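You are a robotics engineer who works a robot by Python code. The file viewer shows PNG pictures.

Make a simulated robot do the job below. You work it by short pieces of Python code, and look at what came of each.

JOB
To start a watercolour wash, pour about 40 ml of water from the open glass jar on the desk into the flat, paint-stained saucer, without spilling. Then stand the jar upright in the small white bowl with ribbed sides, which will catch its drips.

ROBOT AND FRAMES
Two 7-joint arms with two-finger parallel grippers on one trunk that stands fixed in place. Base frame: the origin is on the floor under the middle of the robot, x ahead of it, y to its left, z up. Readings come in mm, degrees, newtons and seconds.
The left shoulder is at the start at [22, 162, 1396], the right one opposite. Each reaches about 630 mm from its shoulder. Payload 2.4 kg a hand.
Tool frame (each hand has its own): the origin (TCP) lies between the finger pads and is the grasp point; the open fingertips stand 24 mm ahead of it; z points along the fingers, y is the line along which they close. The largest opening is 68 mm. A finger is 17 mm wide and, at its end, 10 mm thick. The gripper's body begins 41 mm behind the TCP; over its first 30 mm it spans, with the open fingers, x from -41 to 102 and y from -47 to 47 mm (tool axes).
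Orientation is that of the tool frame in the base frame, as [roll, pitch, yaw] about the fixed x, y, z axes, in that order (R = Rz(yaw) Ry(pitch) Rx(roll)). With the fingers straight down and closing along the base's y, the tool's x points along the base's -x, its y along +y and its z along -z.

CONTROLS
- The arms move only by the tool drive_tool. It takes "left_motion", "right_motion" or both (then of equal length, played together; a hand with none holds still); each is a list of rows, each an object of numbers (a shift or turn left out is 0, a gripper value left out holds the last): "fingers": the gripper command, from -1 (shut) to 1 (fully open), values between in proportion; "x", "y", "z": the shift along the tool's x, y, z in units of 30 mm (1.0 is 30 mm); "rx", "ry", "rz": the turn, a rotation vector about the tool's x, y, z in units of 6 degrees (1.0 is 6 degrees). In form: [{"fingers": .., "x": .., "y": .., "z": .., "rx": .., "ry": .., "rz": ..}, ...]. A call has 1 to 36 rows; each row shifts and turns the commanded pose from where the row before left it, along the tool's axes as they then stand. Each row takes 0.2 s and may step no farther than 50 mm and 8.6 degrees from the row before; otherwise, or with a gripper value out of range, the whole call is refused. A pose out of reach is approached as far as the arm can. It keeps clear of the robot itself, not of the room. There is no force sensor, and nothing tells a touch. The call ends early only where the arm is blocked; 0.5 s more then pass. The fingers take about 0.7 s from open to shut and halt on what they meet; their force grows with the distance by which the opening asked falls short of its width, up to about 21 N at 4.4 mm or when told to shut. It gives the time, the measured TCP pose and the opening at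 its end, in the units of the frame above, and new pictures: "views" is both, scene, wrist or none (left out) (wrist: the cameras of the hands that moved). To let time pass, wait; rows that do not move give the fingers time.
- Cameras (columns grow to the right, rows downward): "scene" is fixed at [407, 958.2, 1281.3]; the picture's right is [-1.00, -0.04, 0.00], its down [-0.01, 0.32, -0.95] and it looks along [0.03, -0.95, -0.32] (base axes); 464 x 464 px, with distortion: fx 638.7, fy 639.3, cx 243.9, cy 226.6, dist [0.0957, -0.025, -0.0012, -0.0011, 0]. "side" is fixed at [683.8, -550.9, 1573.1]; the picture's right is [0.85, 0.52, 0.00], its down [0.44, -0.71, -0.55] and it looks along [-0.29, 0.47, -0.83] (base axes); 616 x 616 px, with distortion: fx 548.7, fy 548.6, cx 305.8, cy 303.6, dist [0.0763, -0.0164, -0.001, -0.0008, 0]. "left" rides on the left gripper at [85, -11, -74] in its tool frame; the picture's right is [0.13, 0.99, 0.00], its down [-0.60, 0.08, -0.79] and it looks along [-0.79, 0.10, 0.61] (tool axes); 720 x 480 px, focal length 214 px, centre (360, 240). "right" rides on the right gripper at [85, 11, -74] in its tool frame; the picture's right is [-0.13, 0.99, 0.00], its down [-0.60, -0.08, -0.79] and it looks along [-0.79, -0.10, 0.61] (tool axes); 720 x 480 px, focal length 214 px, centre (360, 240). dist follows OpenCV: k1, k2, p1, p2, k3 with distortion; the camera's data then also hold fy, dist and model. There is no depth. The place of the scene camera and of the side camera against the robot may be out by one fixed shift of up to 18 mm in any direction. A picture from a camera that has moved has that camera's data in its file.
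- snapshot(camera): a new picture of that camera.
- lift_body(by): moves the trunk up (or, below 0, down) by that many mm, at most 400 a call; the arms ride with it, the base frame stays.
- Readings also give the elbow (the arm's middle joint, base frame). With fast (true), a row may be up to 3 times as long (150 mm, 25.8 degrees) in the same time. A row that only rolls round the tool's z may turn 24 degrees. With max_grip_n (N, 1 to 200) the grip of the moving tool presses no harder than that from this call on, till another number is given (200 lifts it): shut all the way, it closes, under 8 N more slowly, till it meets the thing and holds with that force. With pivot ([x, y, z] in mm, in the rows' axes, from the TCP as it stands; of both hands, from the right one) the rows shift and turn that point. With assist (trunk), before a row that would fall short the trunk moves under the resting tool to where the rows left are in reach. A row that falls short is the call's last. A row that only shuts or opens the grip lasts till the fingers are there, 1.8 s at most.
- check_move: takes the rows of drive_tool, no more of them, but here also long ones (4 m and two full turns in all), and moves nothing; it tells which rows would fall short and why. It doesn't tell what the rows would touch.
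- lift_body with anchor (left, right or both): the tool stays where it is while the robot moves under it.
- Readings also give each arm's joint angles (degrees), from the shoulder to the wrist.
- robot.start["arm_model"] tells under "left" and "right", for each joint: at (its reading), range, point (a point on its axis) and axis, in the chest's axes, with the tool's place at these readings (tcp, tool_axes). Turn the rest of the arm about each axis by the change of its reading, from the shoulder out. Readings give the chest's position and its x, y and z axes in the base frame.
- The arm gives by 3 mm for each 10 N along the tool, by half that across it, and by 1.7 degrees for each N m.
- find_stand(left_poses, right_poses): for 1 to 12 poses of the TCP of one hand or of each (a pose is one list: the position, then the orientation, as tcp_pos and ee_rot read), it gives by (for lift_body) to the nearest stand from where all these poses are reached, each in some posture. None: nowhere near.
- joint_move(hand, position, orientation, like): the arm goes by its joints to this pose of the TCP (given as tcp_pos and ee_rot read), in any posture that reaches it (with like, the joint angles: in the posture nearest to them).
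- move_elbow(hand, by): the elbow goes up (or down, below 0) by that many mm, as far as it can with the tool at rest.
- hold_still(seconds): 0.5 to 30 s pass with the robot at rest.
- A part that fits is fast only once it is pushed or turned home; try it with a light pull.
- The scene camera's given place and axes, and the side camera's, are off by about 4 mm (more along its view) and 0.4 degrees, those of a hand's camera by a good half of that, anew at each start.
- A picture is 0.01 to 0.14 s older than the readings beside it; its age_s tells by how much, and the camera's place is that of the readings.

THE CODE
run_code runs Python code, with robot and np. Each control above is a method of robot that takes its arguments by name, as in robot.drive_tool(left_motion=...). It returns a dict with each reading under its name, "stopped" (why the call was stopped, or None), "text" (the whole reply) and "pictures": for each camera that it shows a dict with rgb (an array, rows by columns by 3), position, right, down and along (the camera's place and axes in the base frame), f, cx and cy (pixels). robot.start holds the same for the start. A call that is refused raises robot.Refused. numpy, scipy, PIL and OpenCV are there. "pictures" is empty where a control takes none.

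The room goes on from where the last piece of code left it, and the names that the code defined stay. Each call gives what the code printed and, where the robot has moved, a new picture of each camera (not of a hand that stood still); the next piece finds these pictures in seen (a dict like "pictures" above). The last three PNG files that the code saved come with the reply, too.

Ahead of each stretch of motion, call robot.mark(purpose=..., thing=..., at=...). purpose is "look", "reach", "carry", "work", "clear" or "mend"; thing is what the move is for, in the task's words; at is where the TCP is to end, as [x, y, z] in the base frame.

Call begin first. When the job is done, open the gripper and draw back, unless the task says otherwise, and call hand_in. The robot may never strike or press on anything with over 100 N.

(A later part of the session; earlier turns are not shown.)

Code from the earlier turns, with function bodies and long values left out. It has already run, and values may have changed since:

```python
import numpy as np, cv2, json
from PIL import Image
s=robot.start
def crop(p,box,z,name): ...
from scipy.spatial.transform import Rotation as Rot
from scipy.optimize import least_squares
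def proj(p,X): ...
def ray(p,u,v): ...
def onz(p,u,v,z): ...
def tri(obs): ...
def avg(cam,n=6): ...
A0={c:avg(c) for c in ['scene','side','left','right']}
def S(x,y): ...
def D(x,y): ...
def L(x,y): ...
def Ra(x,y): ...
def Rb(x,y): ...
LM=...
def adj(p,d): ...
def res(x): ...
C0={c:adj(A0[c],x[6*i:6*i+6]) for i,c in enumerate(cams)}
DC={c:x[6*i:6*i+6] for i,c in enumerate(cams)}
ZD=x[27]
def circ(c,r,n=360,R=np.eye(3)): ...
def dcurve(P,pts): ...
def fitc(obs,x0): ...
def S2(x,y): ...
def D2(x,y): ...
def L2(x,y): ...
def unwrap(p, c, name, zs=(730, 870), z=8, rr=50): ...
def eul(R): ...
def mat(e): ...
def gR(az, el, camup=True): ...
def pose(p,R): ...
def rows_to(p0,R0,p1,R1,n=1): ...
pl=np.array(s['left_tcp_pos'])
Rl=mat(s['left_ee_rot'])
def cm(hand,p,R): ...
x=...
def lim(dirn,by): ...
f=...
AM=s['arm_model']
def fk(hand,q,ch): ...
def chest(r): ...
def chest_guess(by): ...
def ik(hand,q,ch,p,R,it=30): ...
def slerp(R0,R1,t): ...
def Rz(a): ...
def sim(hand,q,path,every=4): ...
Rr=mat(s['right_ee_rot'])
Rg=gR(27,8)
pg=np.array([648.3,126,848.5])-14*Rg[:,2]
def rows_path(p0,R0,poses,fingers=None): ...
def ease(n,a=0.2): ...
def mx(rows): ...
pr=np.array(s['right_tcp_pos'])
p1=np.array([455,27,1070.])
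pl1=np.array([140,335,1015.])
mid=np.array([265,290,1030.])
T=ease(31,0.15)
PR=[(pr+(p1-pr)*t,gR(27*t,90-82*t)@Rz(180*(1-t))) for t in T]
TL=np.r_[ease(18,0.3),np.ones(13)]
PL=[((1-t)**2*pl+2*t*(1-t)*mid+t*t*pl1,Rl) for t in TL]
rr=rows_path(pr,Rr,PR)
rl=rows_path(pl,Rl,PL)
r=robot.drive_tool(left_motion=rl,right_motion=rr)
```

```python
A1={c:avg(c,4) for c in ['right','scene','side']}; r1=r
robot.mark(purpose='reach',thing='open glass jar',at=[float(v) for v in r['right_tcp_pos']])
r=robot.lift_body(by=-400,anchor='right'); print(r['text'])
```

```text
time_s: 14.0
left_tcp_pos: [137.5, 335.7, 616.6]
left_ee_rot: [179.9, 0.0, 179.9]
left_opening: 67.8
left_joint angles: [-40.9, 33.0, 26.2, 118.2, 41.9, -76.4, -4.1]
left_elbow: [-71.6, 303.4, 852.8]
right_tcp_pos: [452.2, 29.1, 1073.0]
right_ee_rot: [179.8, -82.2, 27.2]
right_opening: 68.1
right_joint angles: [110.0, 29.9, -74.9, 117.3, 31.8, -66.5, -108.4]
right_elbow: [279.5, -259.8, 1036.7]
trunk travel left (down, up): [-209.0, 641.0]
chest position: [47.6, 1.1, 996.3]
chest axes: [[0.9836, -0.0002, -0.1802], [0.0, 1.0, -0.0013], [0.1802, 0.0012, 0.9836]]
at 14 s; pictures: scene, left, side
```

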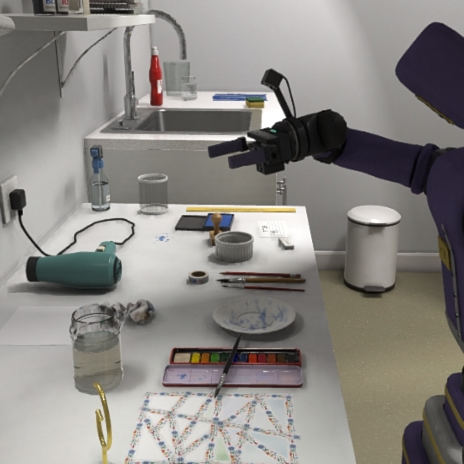

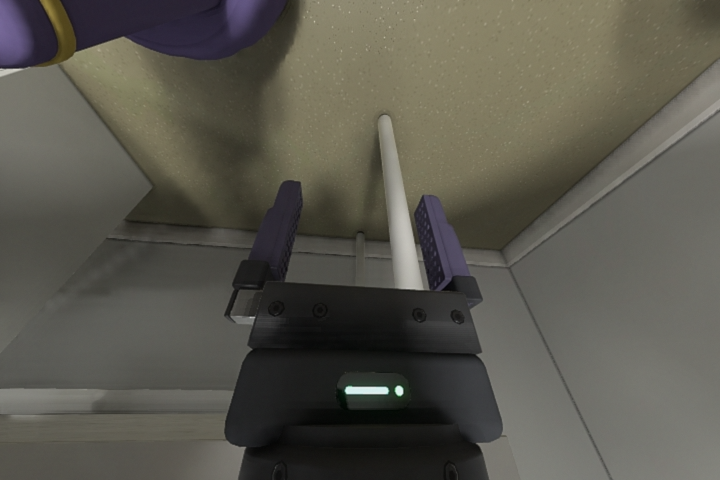

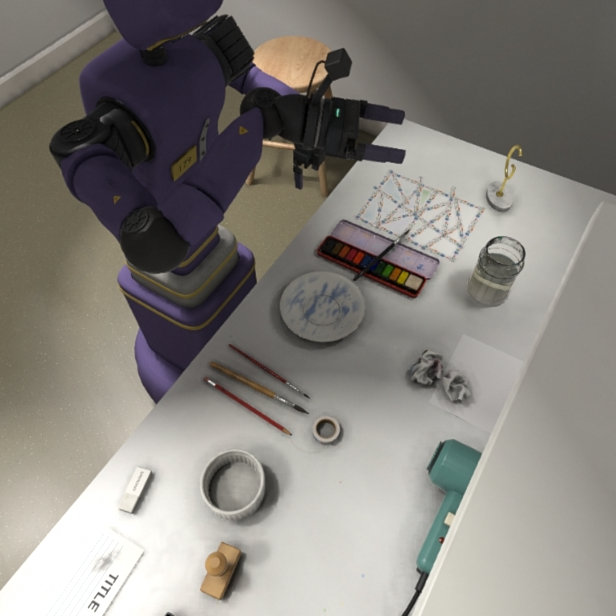

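```python
robot.mark(purpose='reach',thing='open glass jar',at=[452,29,948])
r=robot.lift_body(by=-125); print(r['text'])
A2={c:avg(c,4) for c in ['right','scene','side']}; r2=r
crop(A2['right'],(260,100,500,290),5,'a.png')
```

```text
time_s: 16.0
left_tcp_pos: [137.6, 336.1, 491.8]
left_ee_rot: [-179.8, 0.0, 179.9]
left_opening: 67.8
left_joint angles: [-45.2, 36.1, 27.3, 120.6, 44.6, -67.7, -1.3]
left_elbow: [-64.3, 314.5, 757.5]
right_tcp_pos: [452.0, 29.6, 949.5]
right_ee_rot: [179.7, -81.9, 27.4]
right_opening: 68.1
right_joint angles: [114.4, 29.2, -69.3, 123.9, 32.5, -74.8, -109.1]
right_elbow: [307.6, -256.5, 904.5]
trunk travel left (down, up): [-84.0, 766.0]
chest position: [75.4, -0.1, 870.6]
chest axes: [[0.9555, -0.0004, -0.2951], [0.0, 1.0, -0.0013], [0.2951, 0.0013, 0.9555]]
at 16 s; pictures: scene, right, left, side, a.png
```

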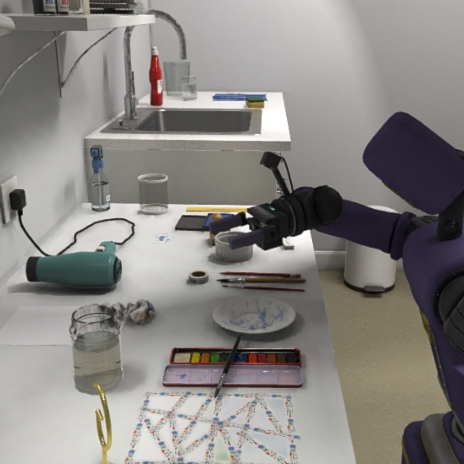

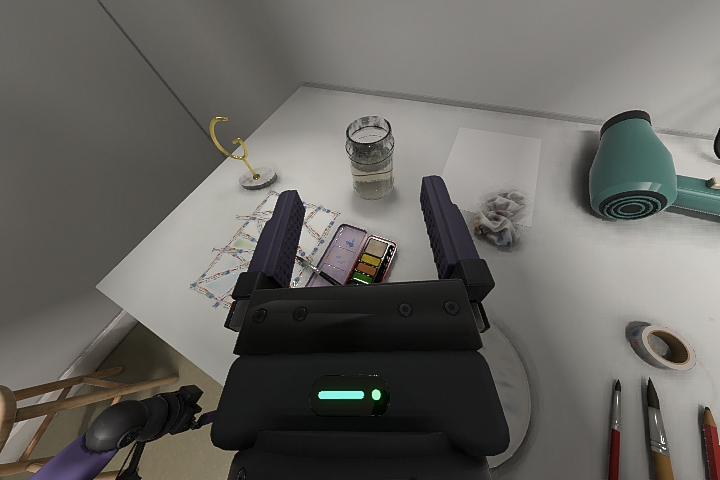

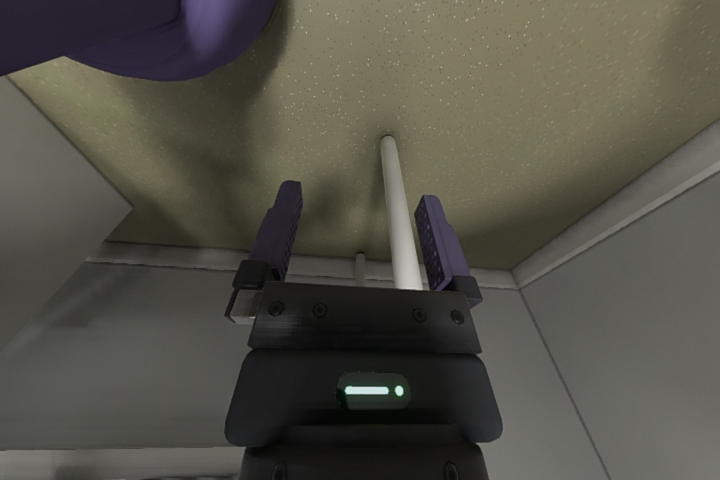

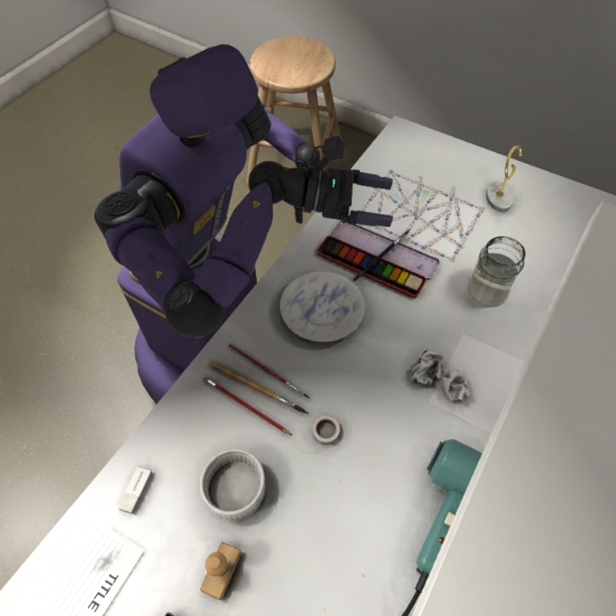

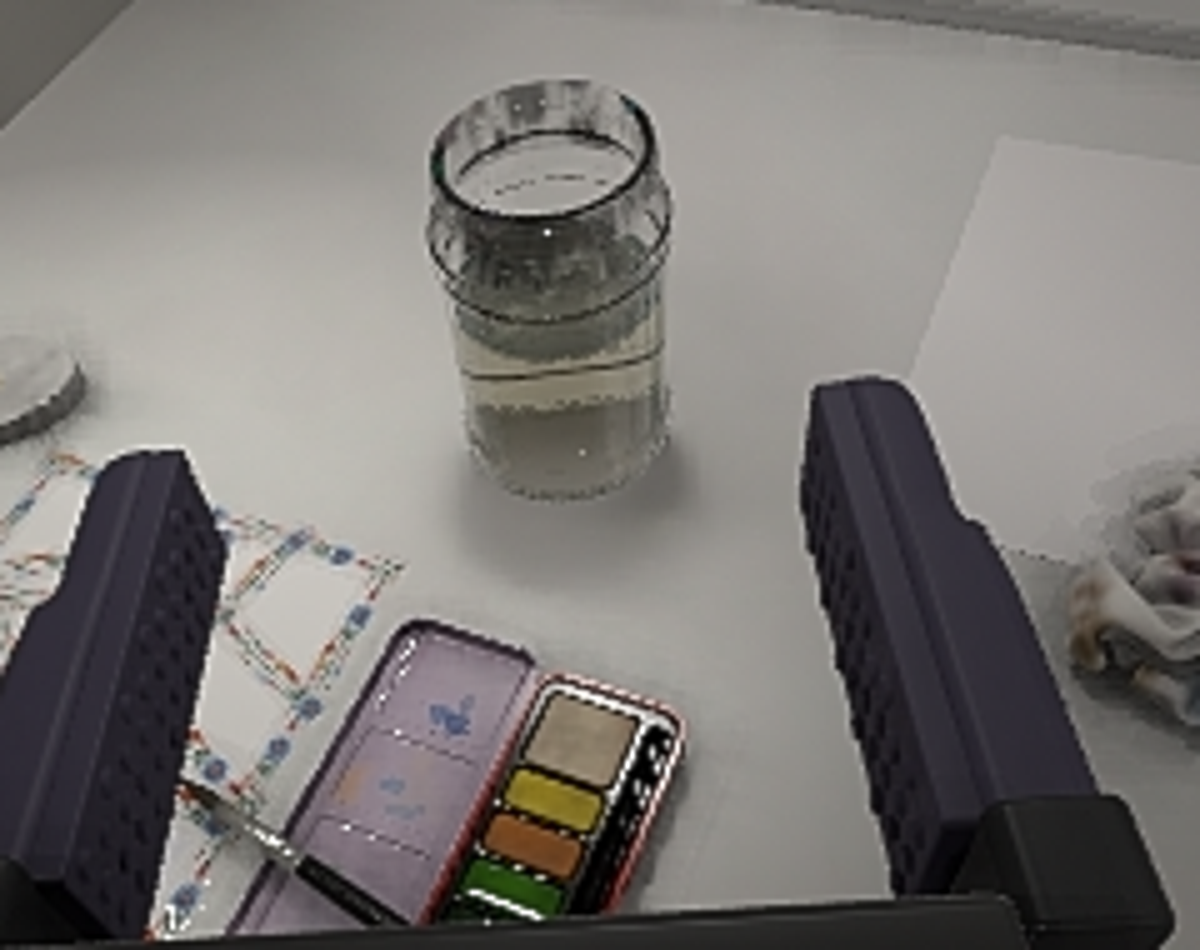

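```python
def cur(r,h='right'): return np.array(r[h+'_tcp_pos']),mat(r[h+'_ee_rot'])
def W(x,y): return (260+x/5,100+y/5)
print(fitc([(A2['right'],[W(431,168),W(657,135),W(550,80),W(535,222),W(470,100),W(625,200)]),(C0['scene'],[S2(175,285),S2(525,250),S2(370,190),S2(330,347)]),(C0['side'],[D2(288,260),D2(605,315),D2(430,170),D2(465,405)])],[648,126,854,31]))
p0,R0=cur(r); ch=chest(r)
Rg=gR(27,7); pg=np.array([648.3,126,848.5])-14*Rg[:,2]; ppre=pg-58*Rg[:,2]
c1=ppre-60*Rg[:,2]
APP=[((1-t)**2*p0+2*t*(1-t)*c1+t*t*ppre,slerp(R0,Rg,t)) for t in ease(12,0.3)]
path=APP+[(ppre+(pg-ppre)*t,Rg) for t in (0.25,.5,.75,1)]
print(robot.check_move(right_motion=rows_path(p0,R0,path+[(pg+[0,0,25],Rg)]))['text'])
q=sim('right',r['right_joint angles'],[(p,R,ch) for p,R in path])
def Ry(a): return Rot.from_euler('y',a,degrees=True).as_matrix()
print('carry')
Ru=gR(48,7); pu=np.array([360,-85,880.])
path=[(pg+[0,0,25*t],Rg) for t in (.25,.5,.75,1)]+[(pg+[0,0,25]+(pu-pg-[0,0,25])*t,slerp(Rg,Ru,t)) for t in np.linspace(0,1,17)[1:]]
path+=[(pu+(np.array([385,-81,845.])-pu)*t,Ry(65*t)@Ru) for t in np.linspace(0,1,13)[1:]]
path+=path[-2:-14:-1]
Rb_=gR(-10,7);pb=np.array([455,-402,915.])
path+=[(pu+(pb-pu)*t,slerp(Ru,Rb_,t)) for t in np.linspace(0,1,17)[1:]]+[(pb-[0,0,15*k],Rb_) for k in (1,2,3,4)]
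q=sim('right',q,[(p,R,ch) for p,R in path])
```

```text
(array([649.2, 124.9, 856. ,  31.8]), array([-0.6,  0.7,  0.9, -1.1,  1.5,  0.8, -0.9,  0.1, -1.2,  1.6,  0.3,
       -0.8, -0.3, -0.3]))
every row is in reach
3 [496.  50. 907.] [ 107.   25.  -75.  113.   22.  -65. -109.] err 0.0 elbow [ 318. -238.  874.] wrist [349. -25. 930.]
7 [552.  77. 868.] [ 102.   16.  -78.   93.   14.  -52. -109.] err 0.0 elbow [ 327. -203.  852.] wrist [405.   2. 889.]
11 [585.  94. 857.] [ 102.    9.  -79.   78.   12.  -43. -110.] err 0.0 elbow [ 330. -174.  849.] wrist [438.  19. 877.]
15 [636. 120. 850.] [ 104.   -7.  -82.   42.   18.  -24. -116.] err 0.0 elbow [ 325. -104.  859.] wrist [489.  45. 870.]
carry
3 [636. 120. 875.] [ 108.   -8.  -83.   41.   26.  -25. -120.] err 0.0 elbow [ 324. -103.  876.] wrist [489.  45. 895.]
7 [567.  69. 876.] [ 105.   19.  -80.   88.   20.  -40. -113.] err 0.0 elbow [ 325. -214.  864.] wrist [428. -19. 897.]
11 [498.  17. 878.] [ 104.   39.  -79.  116.   23.  -43. -112.] err 0.0 elbow [ 294. -290.  862.] wrist [367. -83. 898.]
15 [429. -34. 879.] [ 105.   59.  -78.  136.   29.  -38. -112.] err 0.0 elbow [ 235. -353.  866.] wrist [ 308. -146.  899.]
19 [360. -85. 880.] [ 109.   86.  -80.  144.   47.  -21. -126.] err 49.9 elbow [ 132. -397.  873.] wrist [ 269. -224.  904.]
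23 [368. -84. 868.] [ 116.   79.  -80.  143.   85.  -33. -140.] err 0.0 elbow [ 158. -391.  882.] wrist [ 273. -206.  928.]
27 [377. -82. 857.] [ 118.   72.  -79.  131.  107.  -46. -143.] err 0.0 elbow [ 186. -380.  890.] wrist [ 310. -205.  947.]
31 [385. -81. 845.] [ 117.   64.  -81.  118.  122.  -58. -142.] err 0.0 elbow [ 215. -365.  894.] wrist [ 357. -203.  953.]
35 [377. -82. 857.] [ 118.   72.  -80.  131.  107.  -46. -143.] err 0.0 elbow [ 186. -380.  890.] wrist [ 310. -205.  947.]
39 [368. -84. 868.] [ 116.   79.  -80.  143.   85.  -33. -140.] err 0.0 elbow [ 158. -391.  883.] wrist [ 273. -206.  928.]
43 [360. -85. 880.] [ 110.   86.  -81.  144.   47.  -21. -126.] err 49.9 elbow [ 132. -397.  874.] wrist [ 269. -224.  904.]
47 [ 384. -164.  889.] [ 111.   98.  -80.  144.   57.  -21. -136.] err 11.8 elbow [  83. -401.  871.] wrist [ 250. -260.  910.]
51 [ 408. -244.  898.] [ 111.  103.  -78.  137.   59.  -24. -139.] err 0.0 elbow [  60. -399.  870.] wrist [ 252. -297.  918.]
55 [ 431. -323.  906.] [ 112.  103.  -78.  126.   55.  -28. -137.] err 0.0 elbow [  61. -399.  870.] wrist [ 267. -336.  926.]
59 [ 455. -402.  915.] [ 112.   98.  -78.  112.   48.  -33. -134.] err 0.0 elbow [  81. -401.  872.] wrist [ 293. -373.  935.]
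63 [ 455. -402.  855.] [ 112.  101.  -92.  114.   23.  -26. -111.] err 0.0 elbow [  72. -400.  865.] wrist [ 293. -373.  875.]
at 16 s; pictures: scene, side
```

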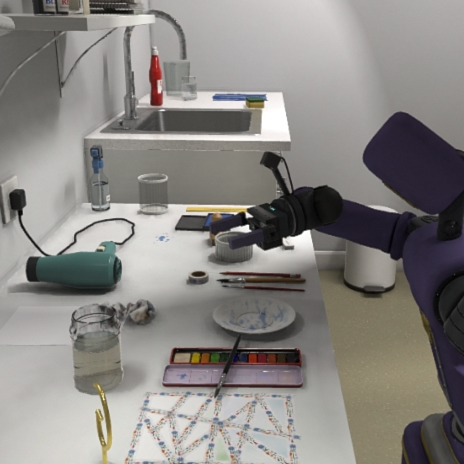

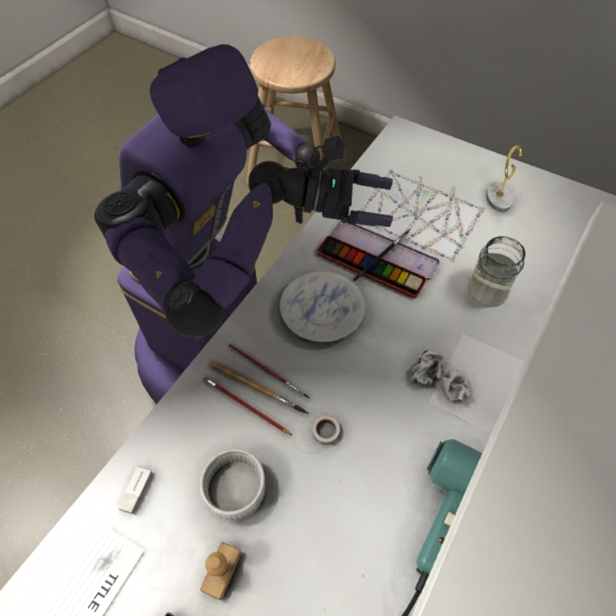

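```python
robot.mark(purpose='reach',thing='open glass jar',at=[float(v) for v in ppre])
r=robot.drive_tool(right_motion=rows_path(p0,R0,APP)); print(r['text'])
A3={c:avg(c,6) for c in ['right','scene','side']}; r3=r
crop(A3['right'],(270,70,480,290),5,'a.png')
crop(A3['scene'],(55,270,215,400),7,'b.png')
crop(A3['side'],(410,215,540,315),8,'c.png')
```

```text
time_s: 18.7
left_tcp_pos: [136.9, 335.1, 490.6]
left_ee_rot: [-179.8, -0.1, 179.9]
left_opening: 67.8
left_joint angles: [-45.2, 36.0, 27.3, 120.6, 44.5, -67.7, -1.3]
left_elbow: [-62.0, 315.0, 757.7]
right_tcp_pos: [585.0, 92.4, 856.2]
right_ee_rot: [-178.9, -83.3, 25.8]
right_opening: 68.1
right_joint angles: [101.3, 9.6, -79.1, 79.3, 11.3, -44.1, -109.4]
right_elbow: [329.9, -180.0, 847.5]
right joints allow a turn about the tool's z of: [350.0, -140.0]
trunk travel left (down, up): [-84.0, 766.0]
chest position: [76.8, 1.1, 871.7]
chest axes: [[0.9552, -0.0005, -0.2959], [0.0, 1.0, -0.0019], [0.2959, 0.0018, 0.9552]]
at 19 s; pictures: scene, right, side, a.png, b.png, c.png
```

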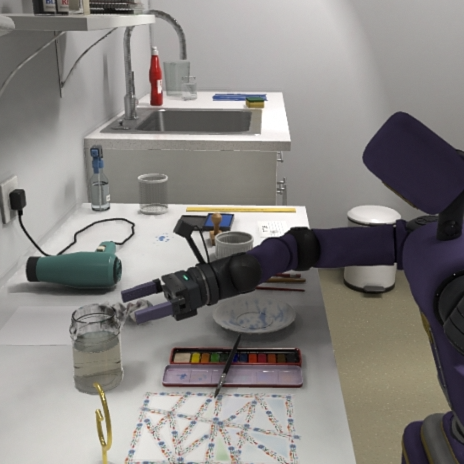

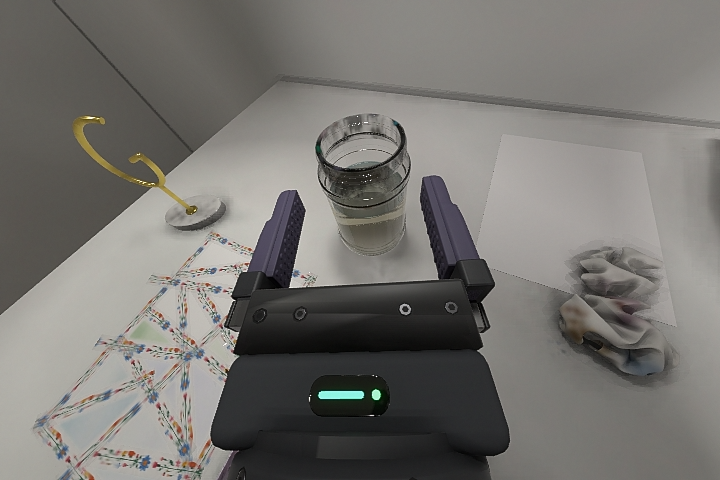

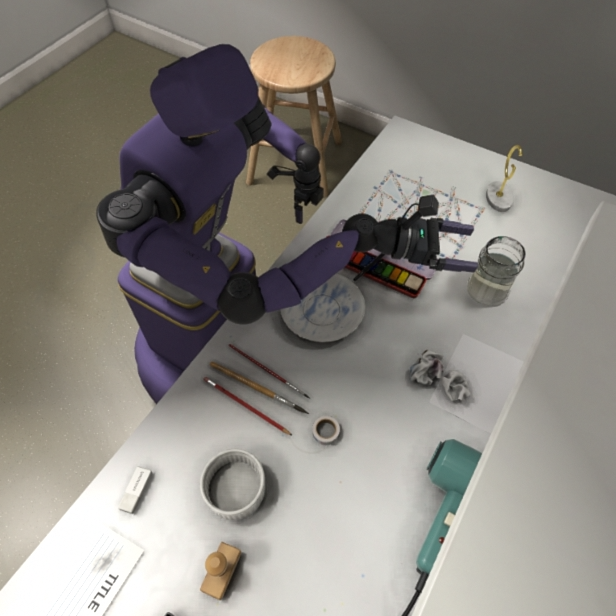

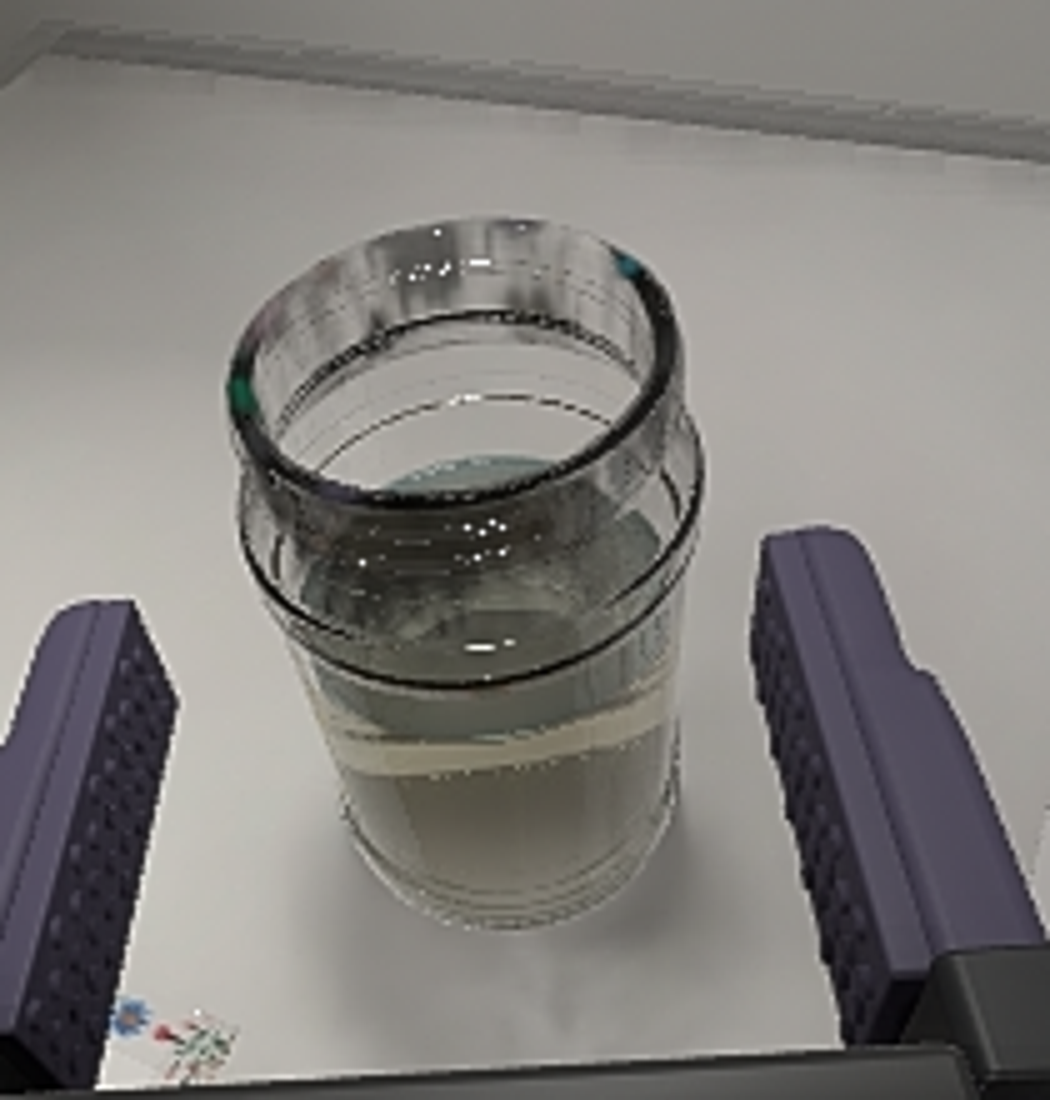

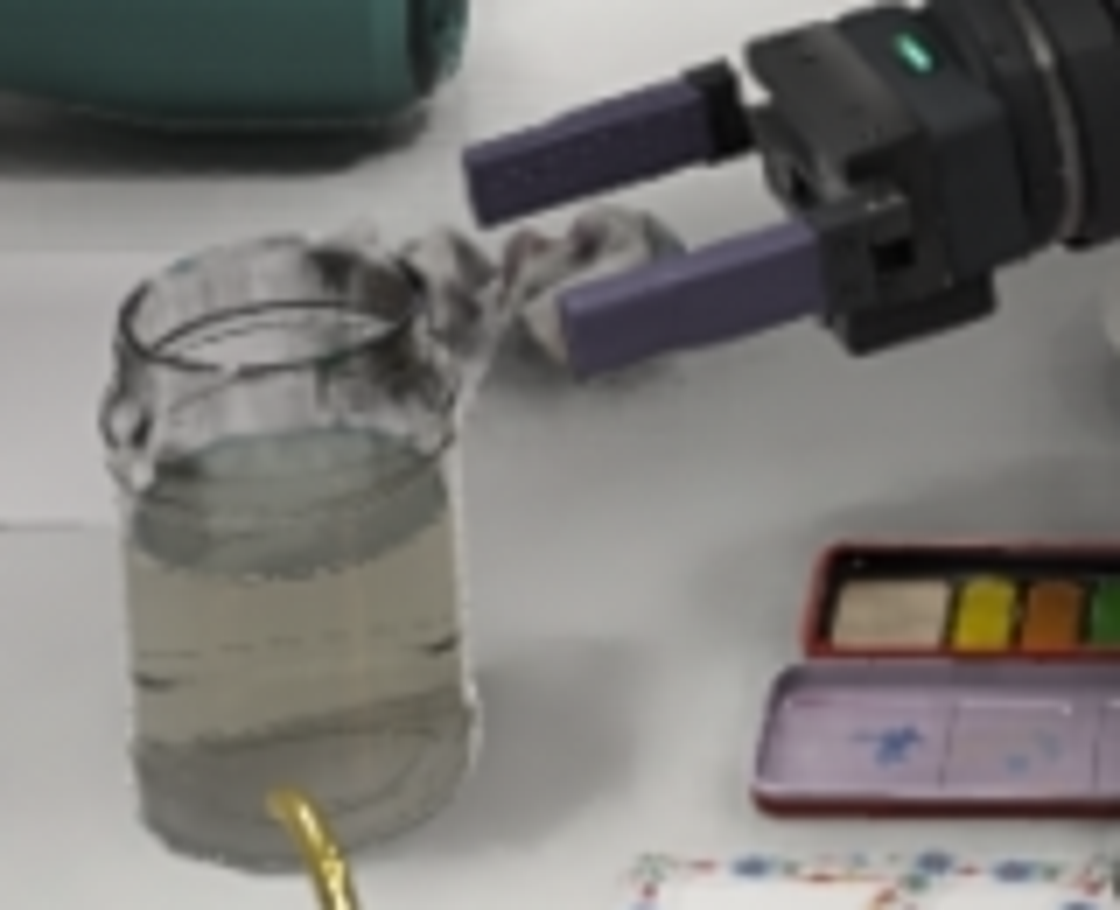

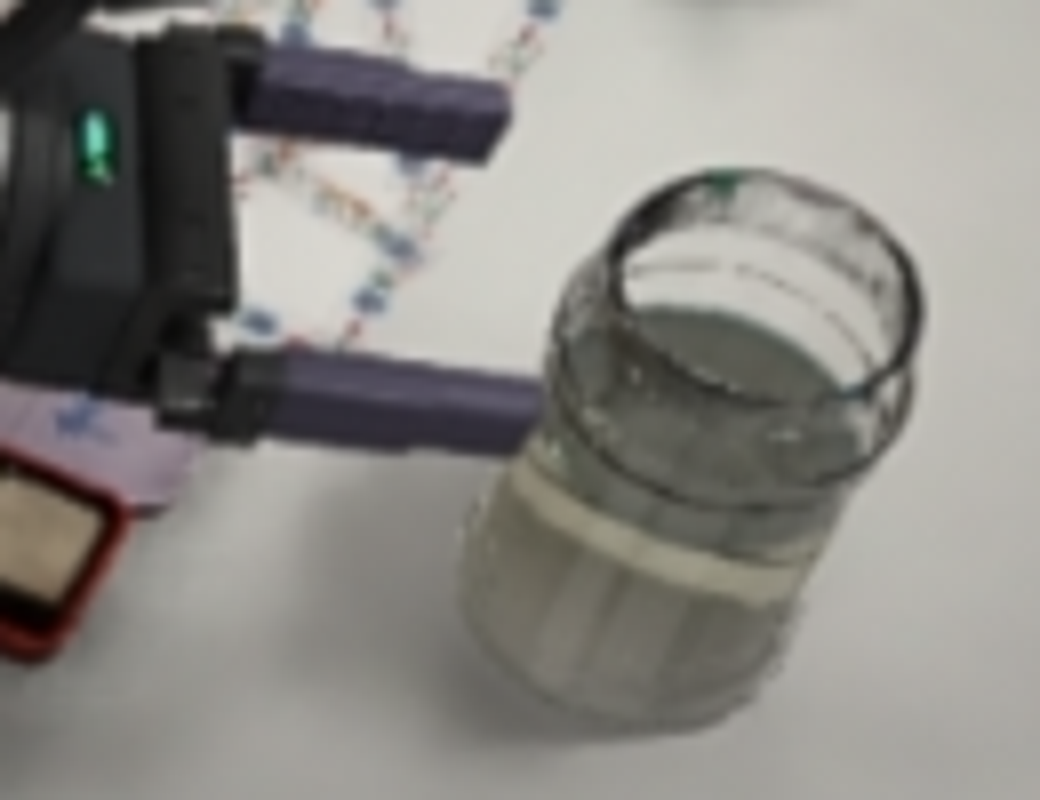

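```python
crop(A3['right'],(305,105,420,215),10,'a.png')
crop(A3['right'],(315,170,420,265),10,'b.png')
crop(A2['right'],(335,110,405,205),12,'c.png')
for p,rr_ in [(A0['right'],s),(A1['right'],r1),(A2['right'],r2),(A3['right'],r3)]:
    pp,RR=cur(rr_); print((RR.T@(p['position']-pp)).round(1),(RR.T@p['along']).round(4),(RR.T@p['right']).round(4))
```

```text
[ 85.6  11.1 -72.9] [-0.7874 -0.1012  0.608 ] [-1.280e-01  9.918e-01 -4.000e-04]
[ 83.2  11.2 -76.3] [-0.7879 -0.102   0.6073] [-0.1301  0.9915 -0.0022]
[ 83.1  12.4 -74.8] [-0.786  -0.1019  0.6097] [-1.286e-01  9.917e-01 -2.000e-04]
[ 82.4  11.3 -73.7] [-0.7865 -0.1049  0.6088] [-0.1295  0.9916  0.0035]
at 19 s; pictures: a.png, b.png, c.png
```

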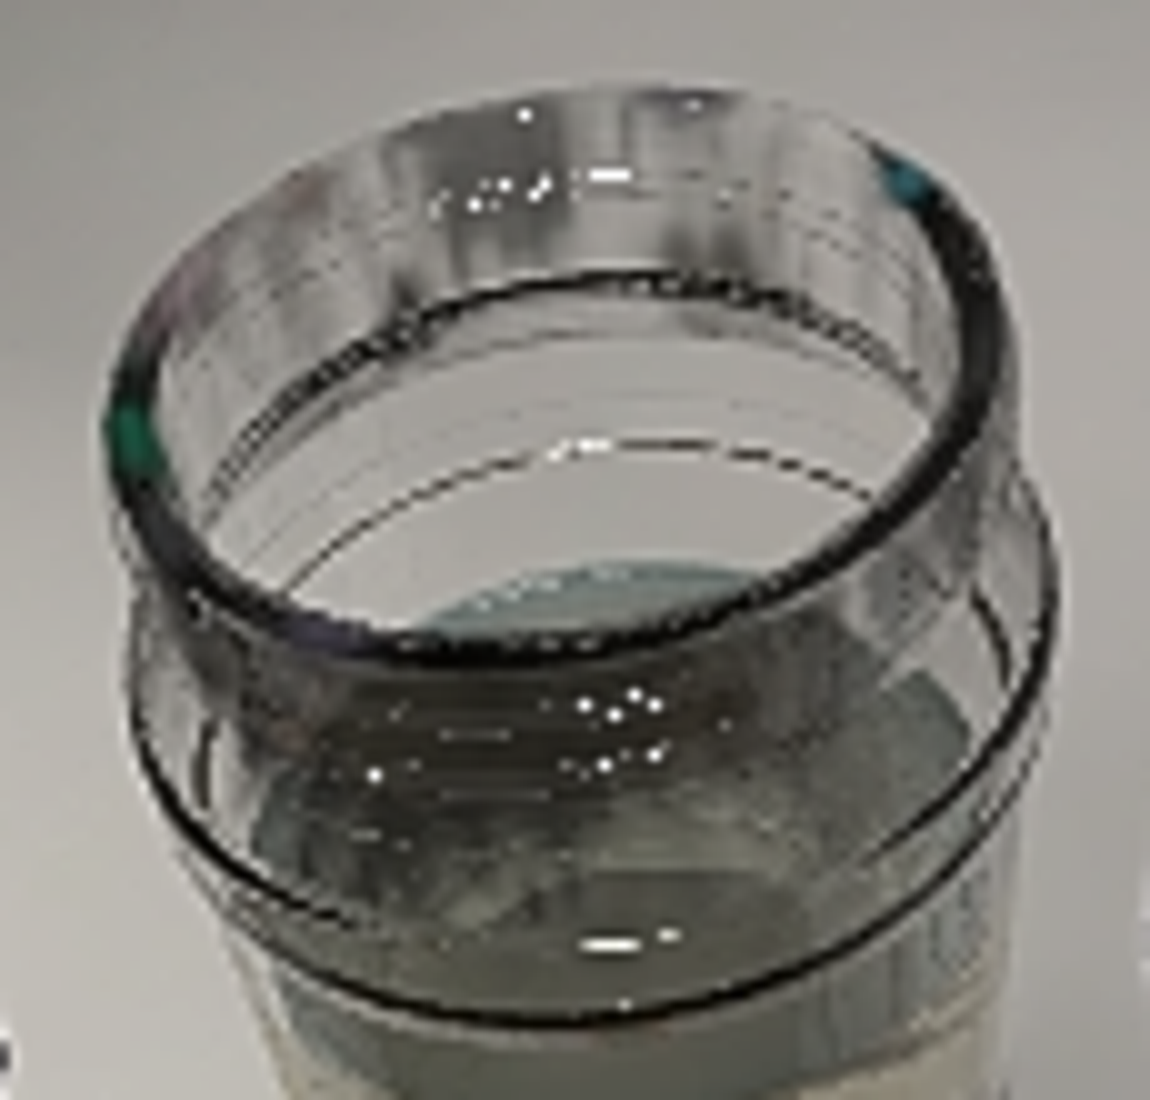

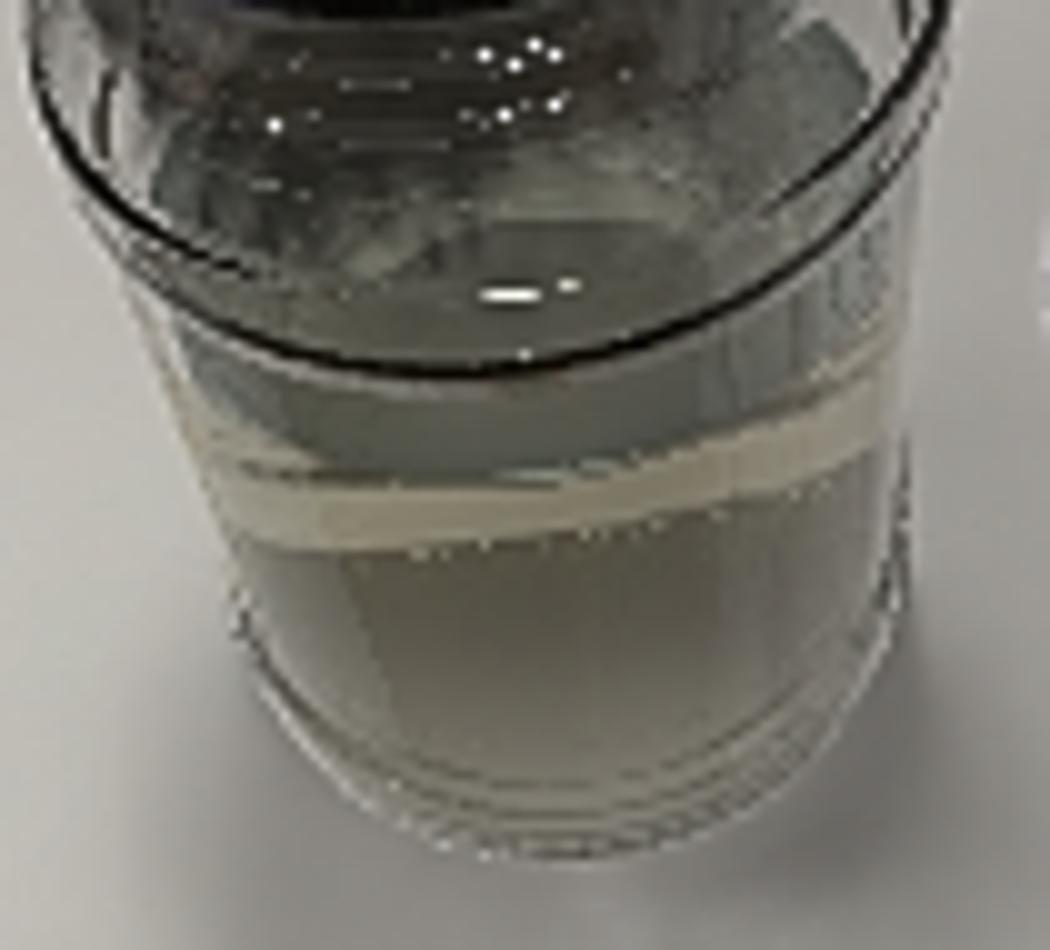

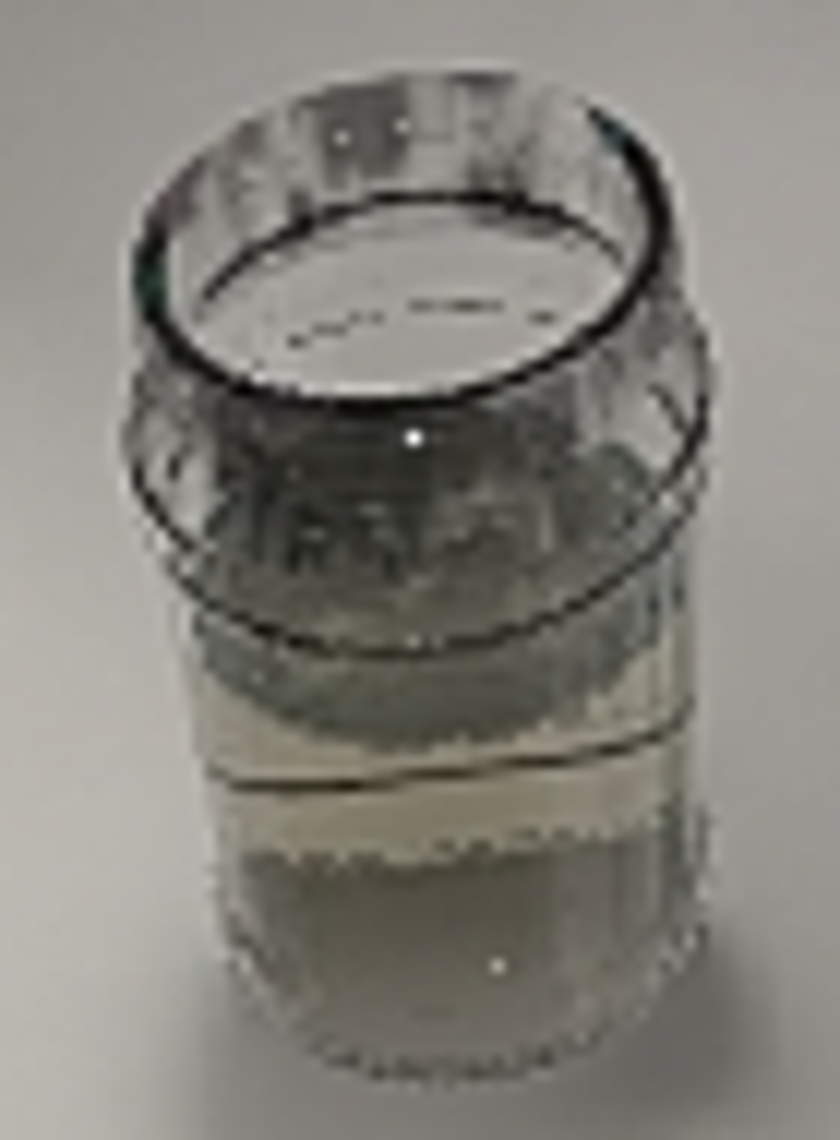

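```python
CT=np.array([85,11,-74.]); _a=np.array([-0.787,-0.1022,0.6085]);_a/=np.linalg.norm(_a); _r=np.array([-0.129,0.9916,0]);_r-=_a*(_r@_a);_r/=np.linalg.norm(_r); CR=np.stack([_r,np.cross(_a,_r),_a],1)
def tool_from_cam(p):
    Rc=Rot.from_matrix(np.stack([p['right'],p['down'],p['along']],1)).as_matrix(); R=Rc@CR.T; return p['position']-R@CT,R
def wcam(p,tp,tR,dm):
    q=dict(p); Rc=tR@Rot.from_rotvec(np.radians(dm[3:])).as_matrix()@CR
    q['position']=tp+tR@(CT+dm[:3]); q['right'],q['down'],q['along']=Rc.T; return q
FR=[(A0['right'],s),(A1['right'],r1),(A2['right'],r2),(A3['right'],r3)]
for p,rr_ in FR: print(tool_from_cam(p)[0].round(1),np.round(eul(tool_from_cam(p)[1]),1),rr_['right_tcp_pos'],rr_['right_ee_rot'])
def W3(x,y): return (305+x/10,105+y/10)
def W3b(x,y): return (315+x/10,170+y/10)
def W2(x,y): return (335+x/12,110+y/12)
def W3a(x,y): return (270+x/5,70+y/5)
def S3(x,y): return (55+x/7,270+y/7)
def D3(x,y): return (410+x/8,215+y/8)
rim3=[W3(*a) for a in [(106,430),(125,335),(200,242),(290,175),(440,112),(620,85),(760,100),(880,145),(970,225),(1004,335),(975,440),(900,530),(760,617),(620,660),(480,671),(330,655),(200,597),(135,515)]]
rim2=[W2(*a) for a in [(135,280),(160,195),(230,128),(340,83),(450,70),(590,103),(650,160),(673,225),(640,305),(540,375),(380,411),(250,392),(165,345)]]
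rimS=[S2(175,285),S2(525,250),S2(370,190),S2(330,347)]; rimD=[D2(288,260),D2(605,315),D2(430,170),D2(465,405)]
FT=[('r3',[8.5,-34,24],W3a(134,601)),('r3',[-8.5,-34,24],W3a(178,700)),('r3',[8.5,34,24],W3a(762,540)),('r3',[-8.5,34,24],W3a(750,632)),
    ('scene',[8.5,34,24],S3(468,163)),('scene',[-8.5,34,24],S3(483,227)),('scene',[8.5,-34,24],S3(556,293)),('side',[8.5,-34,24],D3(508,120)),('side',[-8.5,-34,24],D3(487,163))]
LM2={k:{('r0' if c=='right' else c):v for c,v in o.items()} for k,o in LM.items()}
LM2['hook'].update(r3=(191.5,210.5),r2=(256.5,177))
LM2['paper1*'].update(r3=(502,134),r2=W(1001,136))
LM2['yellow'].update(r2=W(555,798))
LM2['b1_tip'].update(r2=(649,377),r1=(565,372)); LM2['b2_tip'].update(r2=(617,378.5),r1=(545,373))
def unpack(x):
    C={c:adj(A0[c],x[6*i:6*i+6]) for i,c in enumerate(['scene','side','left'])}; dm=x[18:24]; TP=[]
    for i,(p,rr_) in enumerate(FR):
        d=x[32+6*i:38+6*i]; tp,tR=tool_from_cam(p); tp=tp+d[:3]; tR=Rot.from_rotvec(np.radians(d[3:])).as_matrix()@tR
        TP.append((tp,tR)); C['r%d'%i]=wcam(p,tp,tR,dm)
    return C,TP
def res(x,show=False):
    C,TP=unpack(x); sh=x[24:27]; zd=x[27]; jc=x[28:32]; X=x[56:].reshape(-1,3); r=[]
    for (k,o),Xi in zip(LM2.items(),X):
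        for c in o: r+=list((proj(C[c],Xi)[0]-o[c])/0.5)
        if show: print(k,Xi.round(1),{c:list(np.round(proj(C[c],Xi)[0]-o[c],1)) for c in o if c in('r1','r2','r3')})
        if k.endswith('*'): r.append((Xi[2]-zd)/0.5)
    for c,pts in [('r3',rim3),('r2',rim2),('scene',rimS),('side',rimD)]:
        e=np.array(dcurve(proj(C[c],circ(jc[:3],jc[3],120)),np.array(pts))); r+=list(e/0.5)
        if show: print(c,e.round(1))
    for c,pt,uv in FT:
        e=proj(C[c],TP[3][0]+TP[3][1]@pt)[0]-uv; r+=list(e/(0.7 if c=='r3' else 0.5))
        if show: print(c,pt,e.round(1))
    for i in range(2): d=x[6*i:6*i+6]; r+=list((d[:3]-sh)/4)+list(d[3:]/0.35)
    for i in (2,3): d=x[6*i:6*i+6]; r+=list(d[:3]/1.7)+list(d[3:]/0.25)
    for i,(p,rr_) in enumerate(FR):
        d=x[32+6*i:38+6*i]; pp,RR=cur(rr_); r+=list(d[:3]/1.0)+list(d[3:]/0.15)+list((TP[i][0]-pp)/1.0)+list(np.degrees(Rot.from_matrix(TP[i][1]@RR.T).as_rotvec())/0.2)
    r+=list(sh/9); return np.array(r)
x0=np.r_[DC['scene'],DC['side'],DC['left'],np.zeros(6),[-7,10,-8],ZD,[648.3,126,854.4,31.2],np.zeros(24),x[28:]]
f=least_squares(res,x0,loss='soft_l1'); xb=f.x; res(xb,True)
print(xb[:24].reshape(4,6).round(2),xb[24:32].round(1),xb[32:56].reshape(4,6).round(2))
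C1,TP=unpack(xb); DM=xb[18:24]; ZD=xb[27]; JR=xb[28:32]
print('tool',TP[3][0].round(1),'jar rim in tool',(TP[3][1].T@(JR[:3]-TP[3][0])).round(1))
```

```text
[ 259.8 -201.6 1029.1] [ 1.8e+02 -1.0e-01  1.8e+02] [260.4, -201.8, 1030.2] [180.0, -0.1, 179.9]
[ 450.9   28.8 1070.7] [-179.3  -82.2   26.3] [453.2, 30.2, 1072.2] [-179.7, -82.3, 26.8]
[451.8  27.9 947.8] [179.6 -82.   27.5] [452.0, 29.6, 949.5] [179.7, -81.9, 27.4]
[585.   92.4 853.6] [-178.4  -83.3   25.5] [585.0, 92.4, 856.2] [-178.9, -83.3, 25.8]
Traceback (most recent call last):
  File "code19", line 49, in <module>
    x0=np.r_[DC['scene'],DC['side'],DC['left'],np.zeros(6),[-7,10,-8],ZD,[648.3,126,854.4,31.2],np.zeros(24),x[28:]]
                                                                                                             ~^^^^^
TypeError: 'int' object is not subscriptable
at 19 s; pictures: none, as the robot has not moved
```

```python
Xi0=np.array([tri([(C0[c],*o[c]) for c in o])[0] for o in LM.values()])
x0=np.r_[DC['scene'],DC['side'],DC['left'],np.zeros(6),[-7,10,-8],ZD,[648.3,126,854.4,31.2],np.zeros(24),Xi0.ravel()]
f=least_squares(res,x0,loss='soft_l1',max_nfev=25); xb=f.x; res(xb,True)
print(xb[:24].reshape(4,6).round(2),xb[24:32].round(1),xb[32:56].reshape(4,6).round(2))
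C1,TP=unpack(xb); DM=xb[18:24]; ZD=xb[27]; JR=xb[28:32]
print('tool',TP[3][0].round(1),'jar rim in tool',(TP[3][1].T@(JR[:3]-TP[3][0])).round(1))
```

```text
pen_tip [ 498.5 -293.5  744.1] {}
pen_end [ 324.5 -288.   743.2] {}
b1_tip [ 502.3 -251.1  745.3] {'r2': [np.float64(-0.1), np.float64(0.2)], 'r1': [np.float64(0.3), np.float64(0.1)]}
b1_end [ 316.5 -261.1  744.1] {}
b2_tip [ 488.9 -226.4  743.4] {'r2': [np.float64(0.3), np.float64(-0.1)], 'r1': [np.float64(-0.1), np.float64(-0.0)]}
b2_end [ 320.6 -214.9  741.7] {}
b3_end [442.   6. 759.] {}
b3_tip [471.4 176.8 748.9] {}
tape [ 539.5 -260.5  752.1] {}
dot1* [365.3 159.5 741.3] {}
dot2* [362.3 309.9 741.5] {}
knob [ 518.8 -500.8  800.4] {}
hook [584.4 351.8 754.3] {'r3': [np.float64(-0.1), np.float64(-0.3)], 'r2': [np.float64(-0.1), np.float64(-0.6)]}
corner_r* [ 286.  -808.7  741.6] {}
splash* [ 656.7 -517.2  741.6] {}
paper1* [682.1  -2.2 746.4] {'r3': [np.float64(-0.3), np.float64(105.0)], 'r2': [np.float64(-10.9), np.float64(61.6)]}
paper2* [ 656.  -130.   741.6] {}
yellow [511.   66.6 748.1] {'r2': [np.float64(0.2), np.float64(-0.3)]}
red [419.9  64.2 748.2] {}
dot3* [357.2 251.1 741.6] {}
r3 [-0.   0.4  0.1  0.3  0.3  0.3 -0.  -0.2 -0.3 -0.2  0.2  0.3  0.4  0.3
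 -0.1  0.1  0.  -0.8]
r2 [-0.  -0.   0.1  0.  -0.  -0.2 -0.5  0.1  0.3  0.  -0.2 -0.4 -0. ]
scene [-0.2 -0.7  0.4  0. ]
side [-0.2  0.2 -0.1 -0.2]
r3 [8.5, -34, 24] [ 1.  -0.6]
r3 [-8.5, -34, 24] [1.9 0.9]
r3 [8.5, 34, 24] [-1.1 -1.4]
r3 [-8.5, 34, 24] [-1.6  4. ]
scene [8.5, 34, 24] [0.1 0.1]
scene [-8.5, 34, 24] [-0.2  0.7]
scene [8.5, -34, 24] [-0.4 -0.8]
side [8.5, -34, 24] [ 0.6 -0.5]
side [-8.5, -34, 24] [-0.5  0.7]
[[-1.180e+00  1.179e+01 -7.450e+00  6.000e-02  3.500e-01 -6.000e-02]
 [-4.920e+00  9.110e+00 -9.930e+00  1.600e-01  2.200e-01  1.500e-01]
 [ 2.310e+00 -2.750e+00 -2.390e+00 -2.000e-02 -1.300e-01  1.000e-02]
 [-2.300e+00 -1.040e+00  2.800e+00 -2.400e-01 -5.200e-01 -2.600e-01]] [ -3.4   9.8  -7.9 741.6 651.5 125.7 852.4  31.5] [[ 0.11  0.21  0.57 -0.08  0.11  0.11]
 [ 0.93  0.25  1.06 -0.07 -0.03  0.02]
 [-0.29  1.12  1.33  0.02  0.08 -0.02]
 [-0.62  0.07  1.89 -0.02  0.08 -0.2 ]]
tool [584.4  92.5 855.5] jar rim in tool [ 5.7  0.8 74.7]
at 19 s; pictures: none, as the robot has not moved
```

```python
del LM2['paper1*']['r3'],LM2['paper1*']['r2']
def over(p,box,z,curves,name,gain=1.0,off=0):
    im=np.array(Image.fromarray(p['rgb']).crop(box).resize(((box[2]-box[0])*z,(box[3]-box[1])*z),Image.BICUBIC))
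    im=np.clip((im.astype(float)-off)*gain,0,255).astype(np.uint8)
    cols=[(255,0,0),(0,200,0),(0,80,255),(255,200,0),(255,0,255),(0,255,255)]
    for i,Cv in enumerate(curves):
        uv=(proj(p,Cv)-box[:2])*z
        for u in uv: cv2.circle(im,(int(round(u[0])),int(round(u[1]))),1,cols[i%6],-1)
    Image.fromarray(im).save(name)
def fingers(tp,tR,w=34,n=30):
    out=[]
    for sy in (-1,1):
        c=np.array([[8.5,sy*w,-30],[8.5,sy*w,24],[-8.5,sy*w,24],[-8.5,sy*w,-30]])
        out.append(np.vstack([np.linspace(c[i],c[i+1],n if i!=1 else n//3) for i in range(3)])@tR.T+tp)
    return out
pn=wcam(A3['right'],*TP[3],np.zeros(6))
over(pn,(245,170,325,300),8,fingers(*TP[3]),'a.png',1.6)
over(pn,(405,160,485,290),8,fingers(*TP[3]),'b.png',1.6)
```

```text
at 19 s; pictures: a.png, b.png
```

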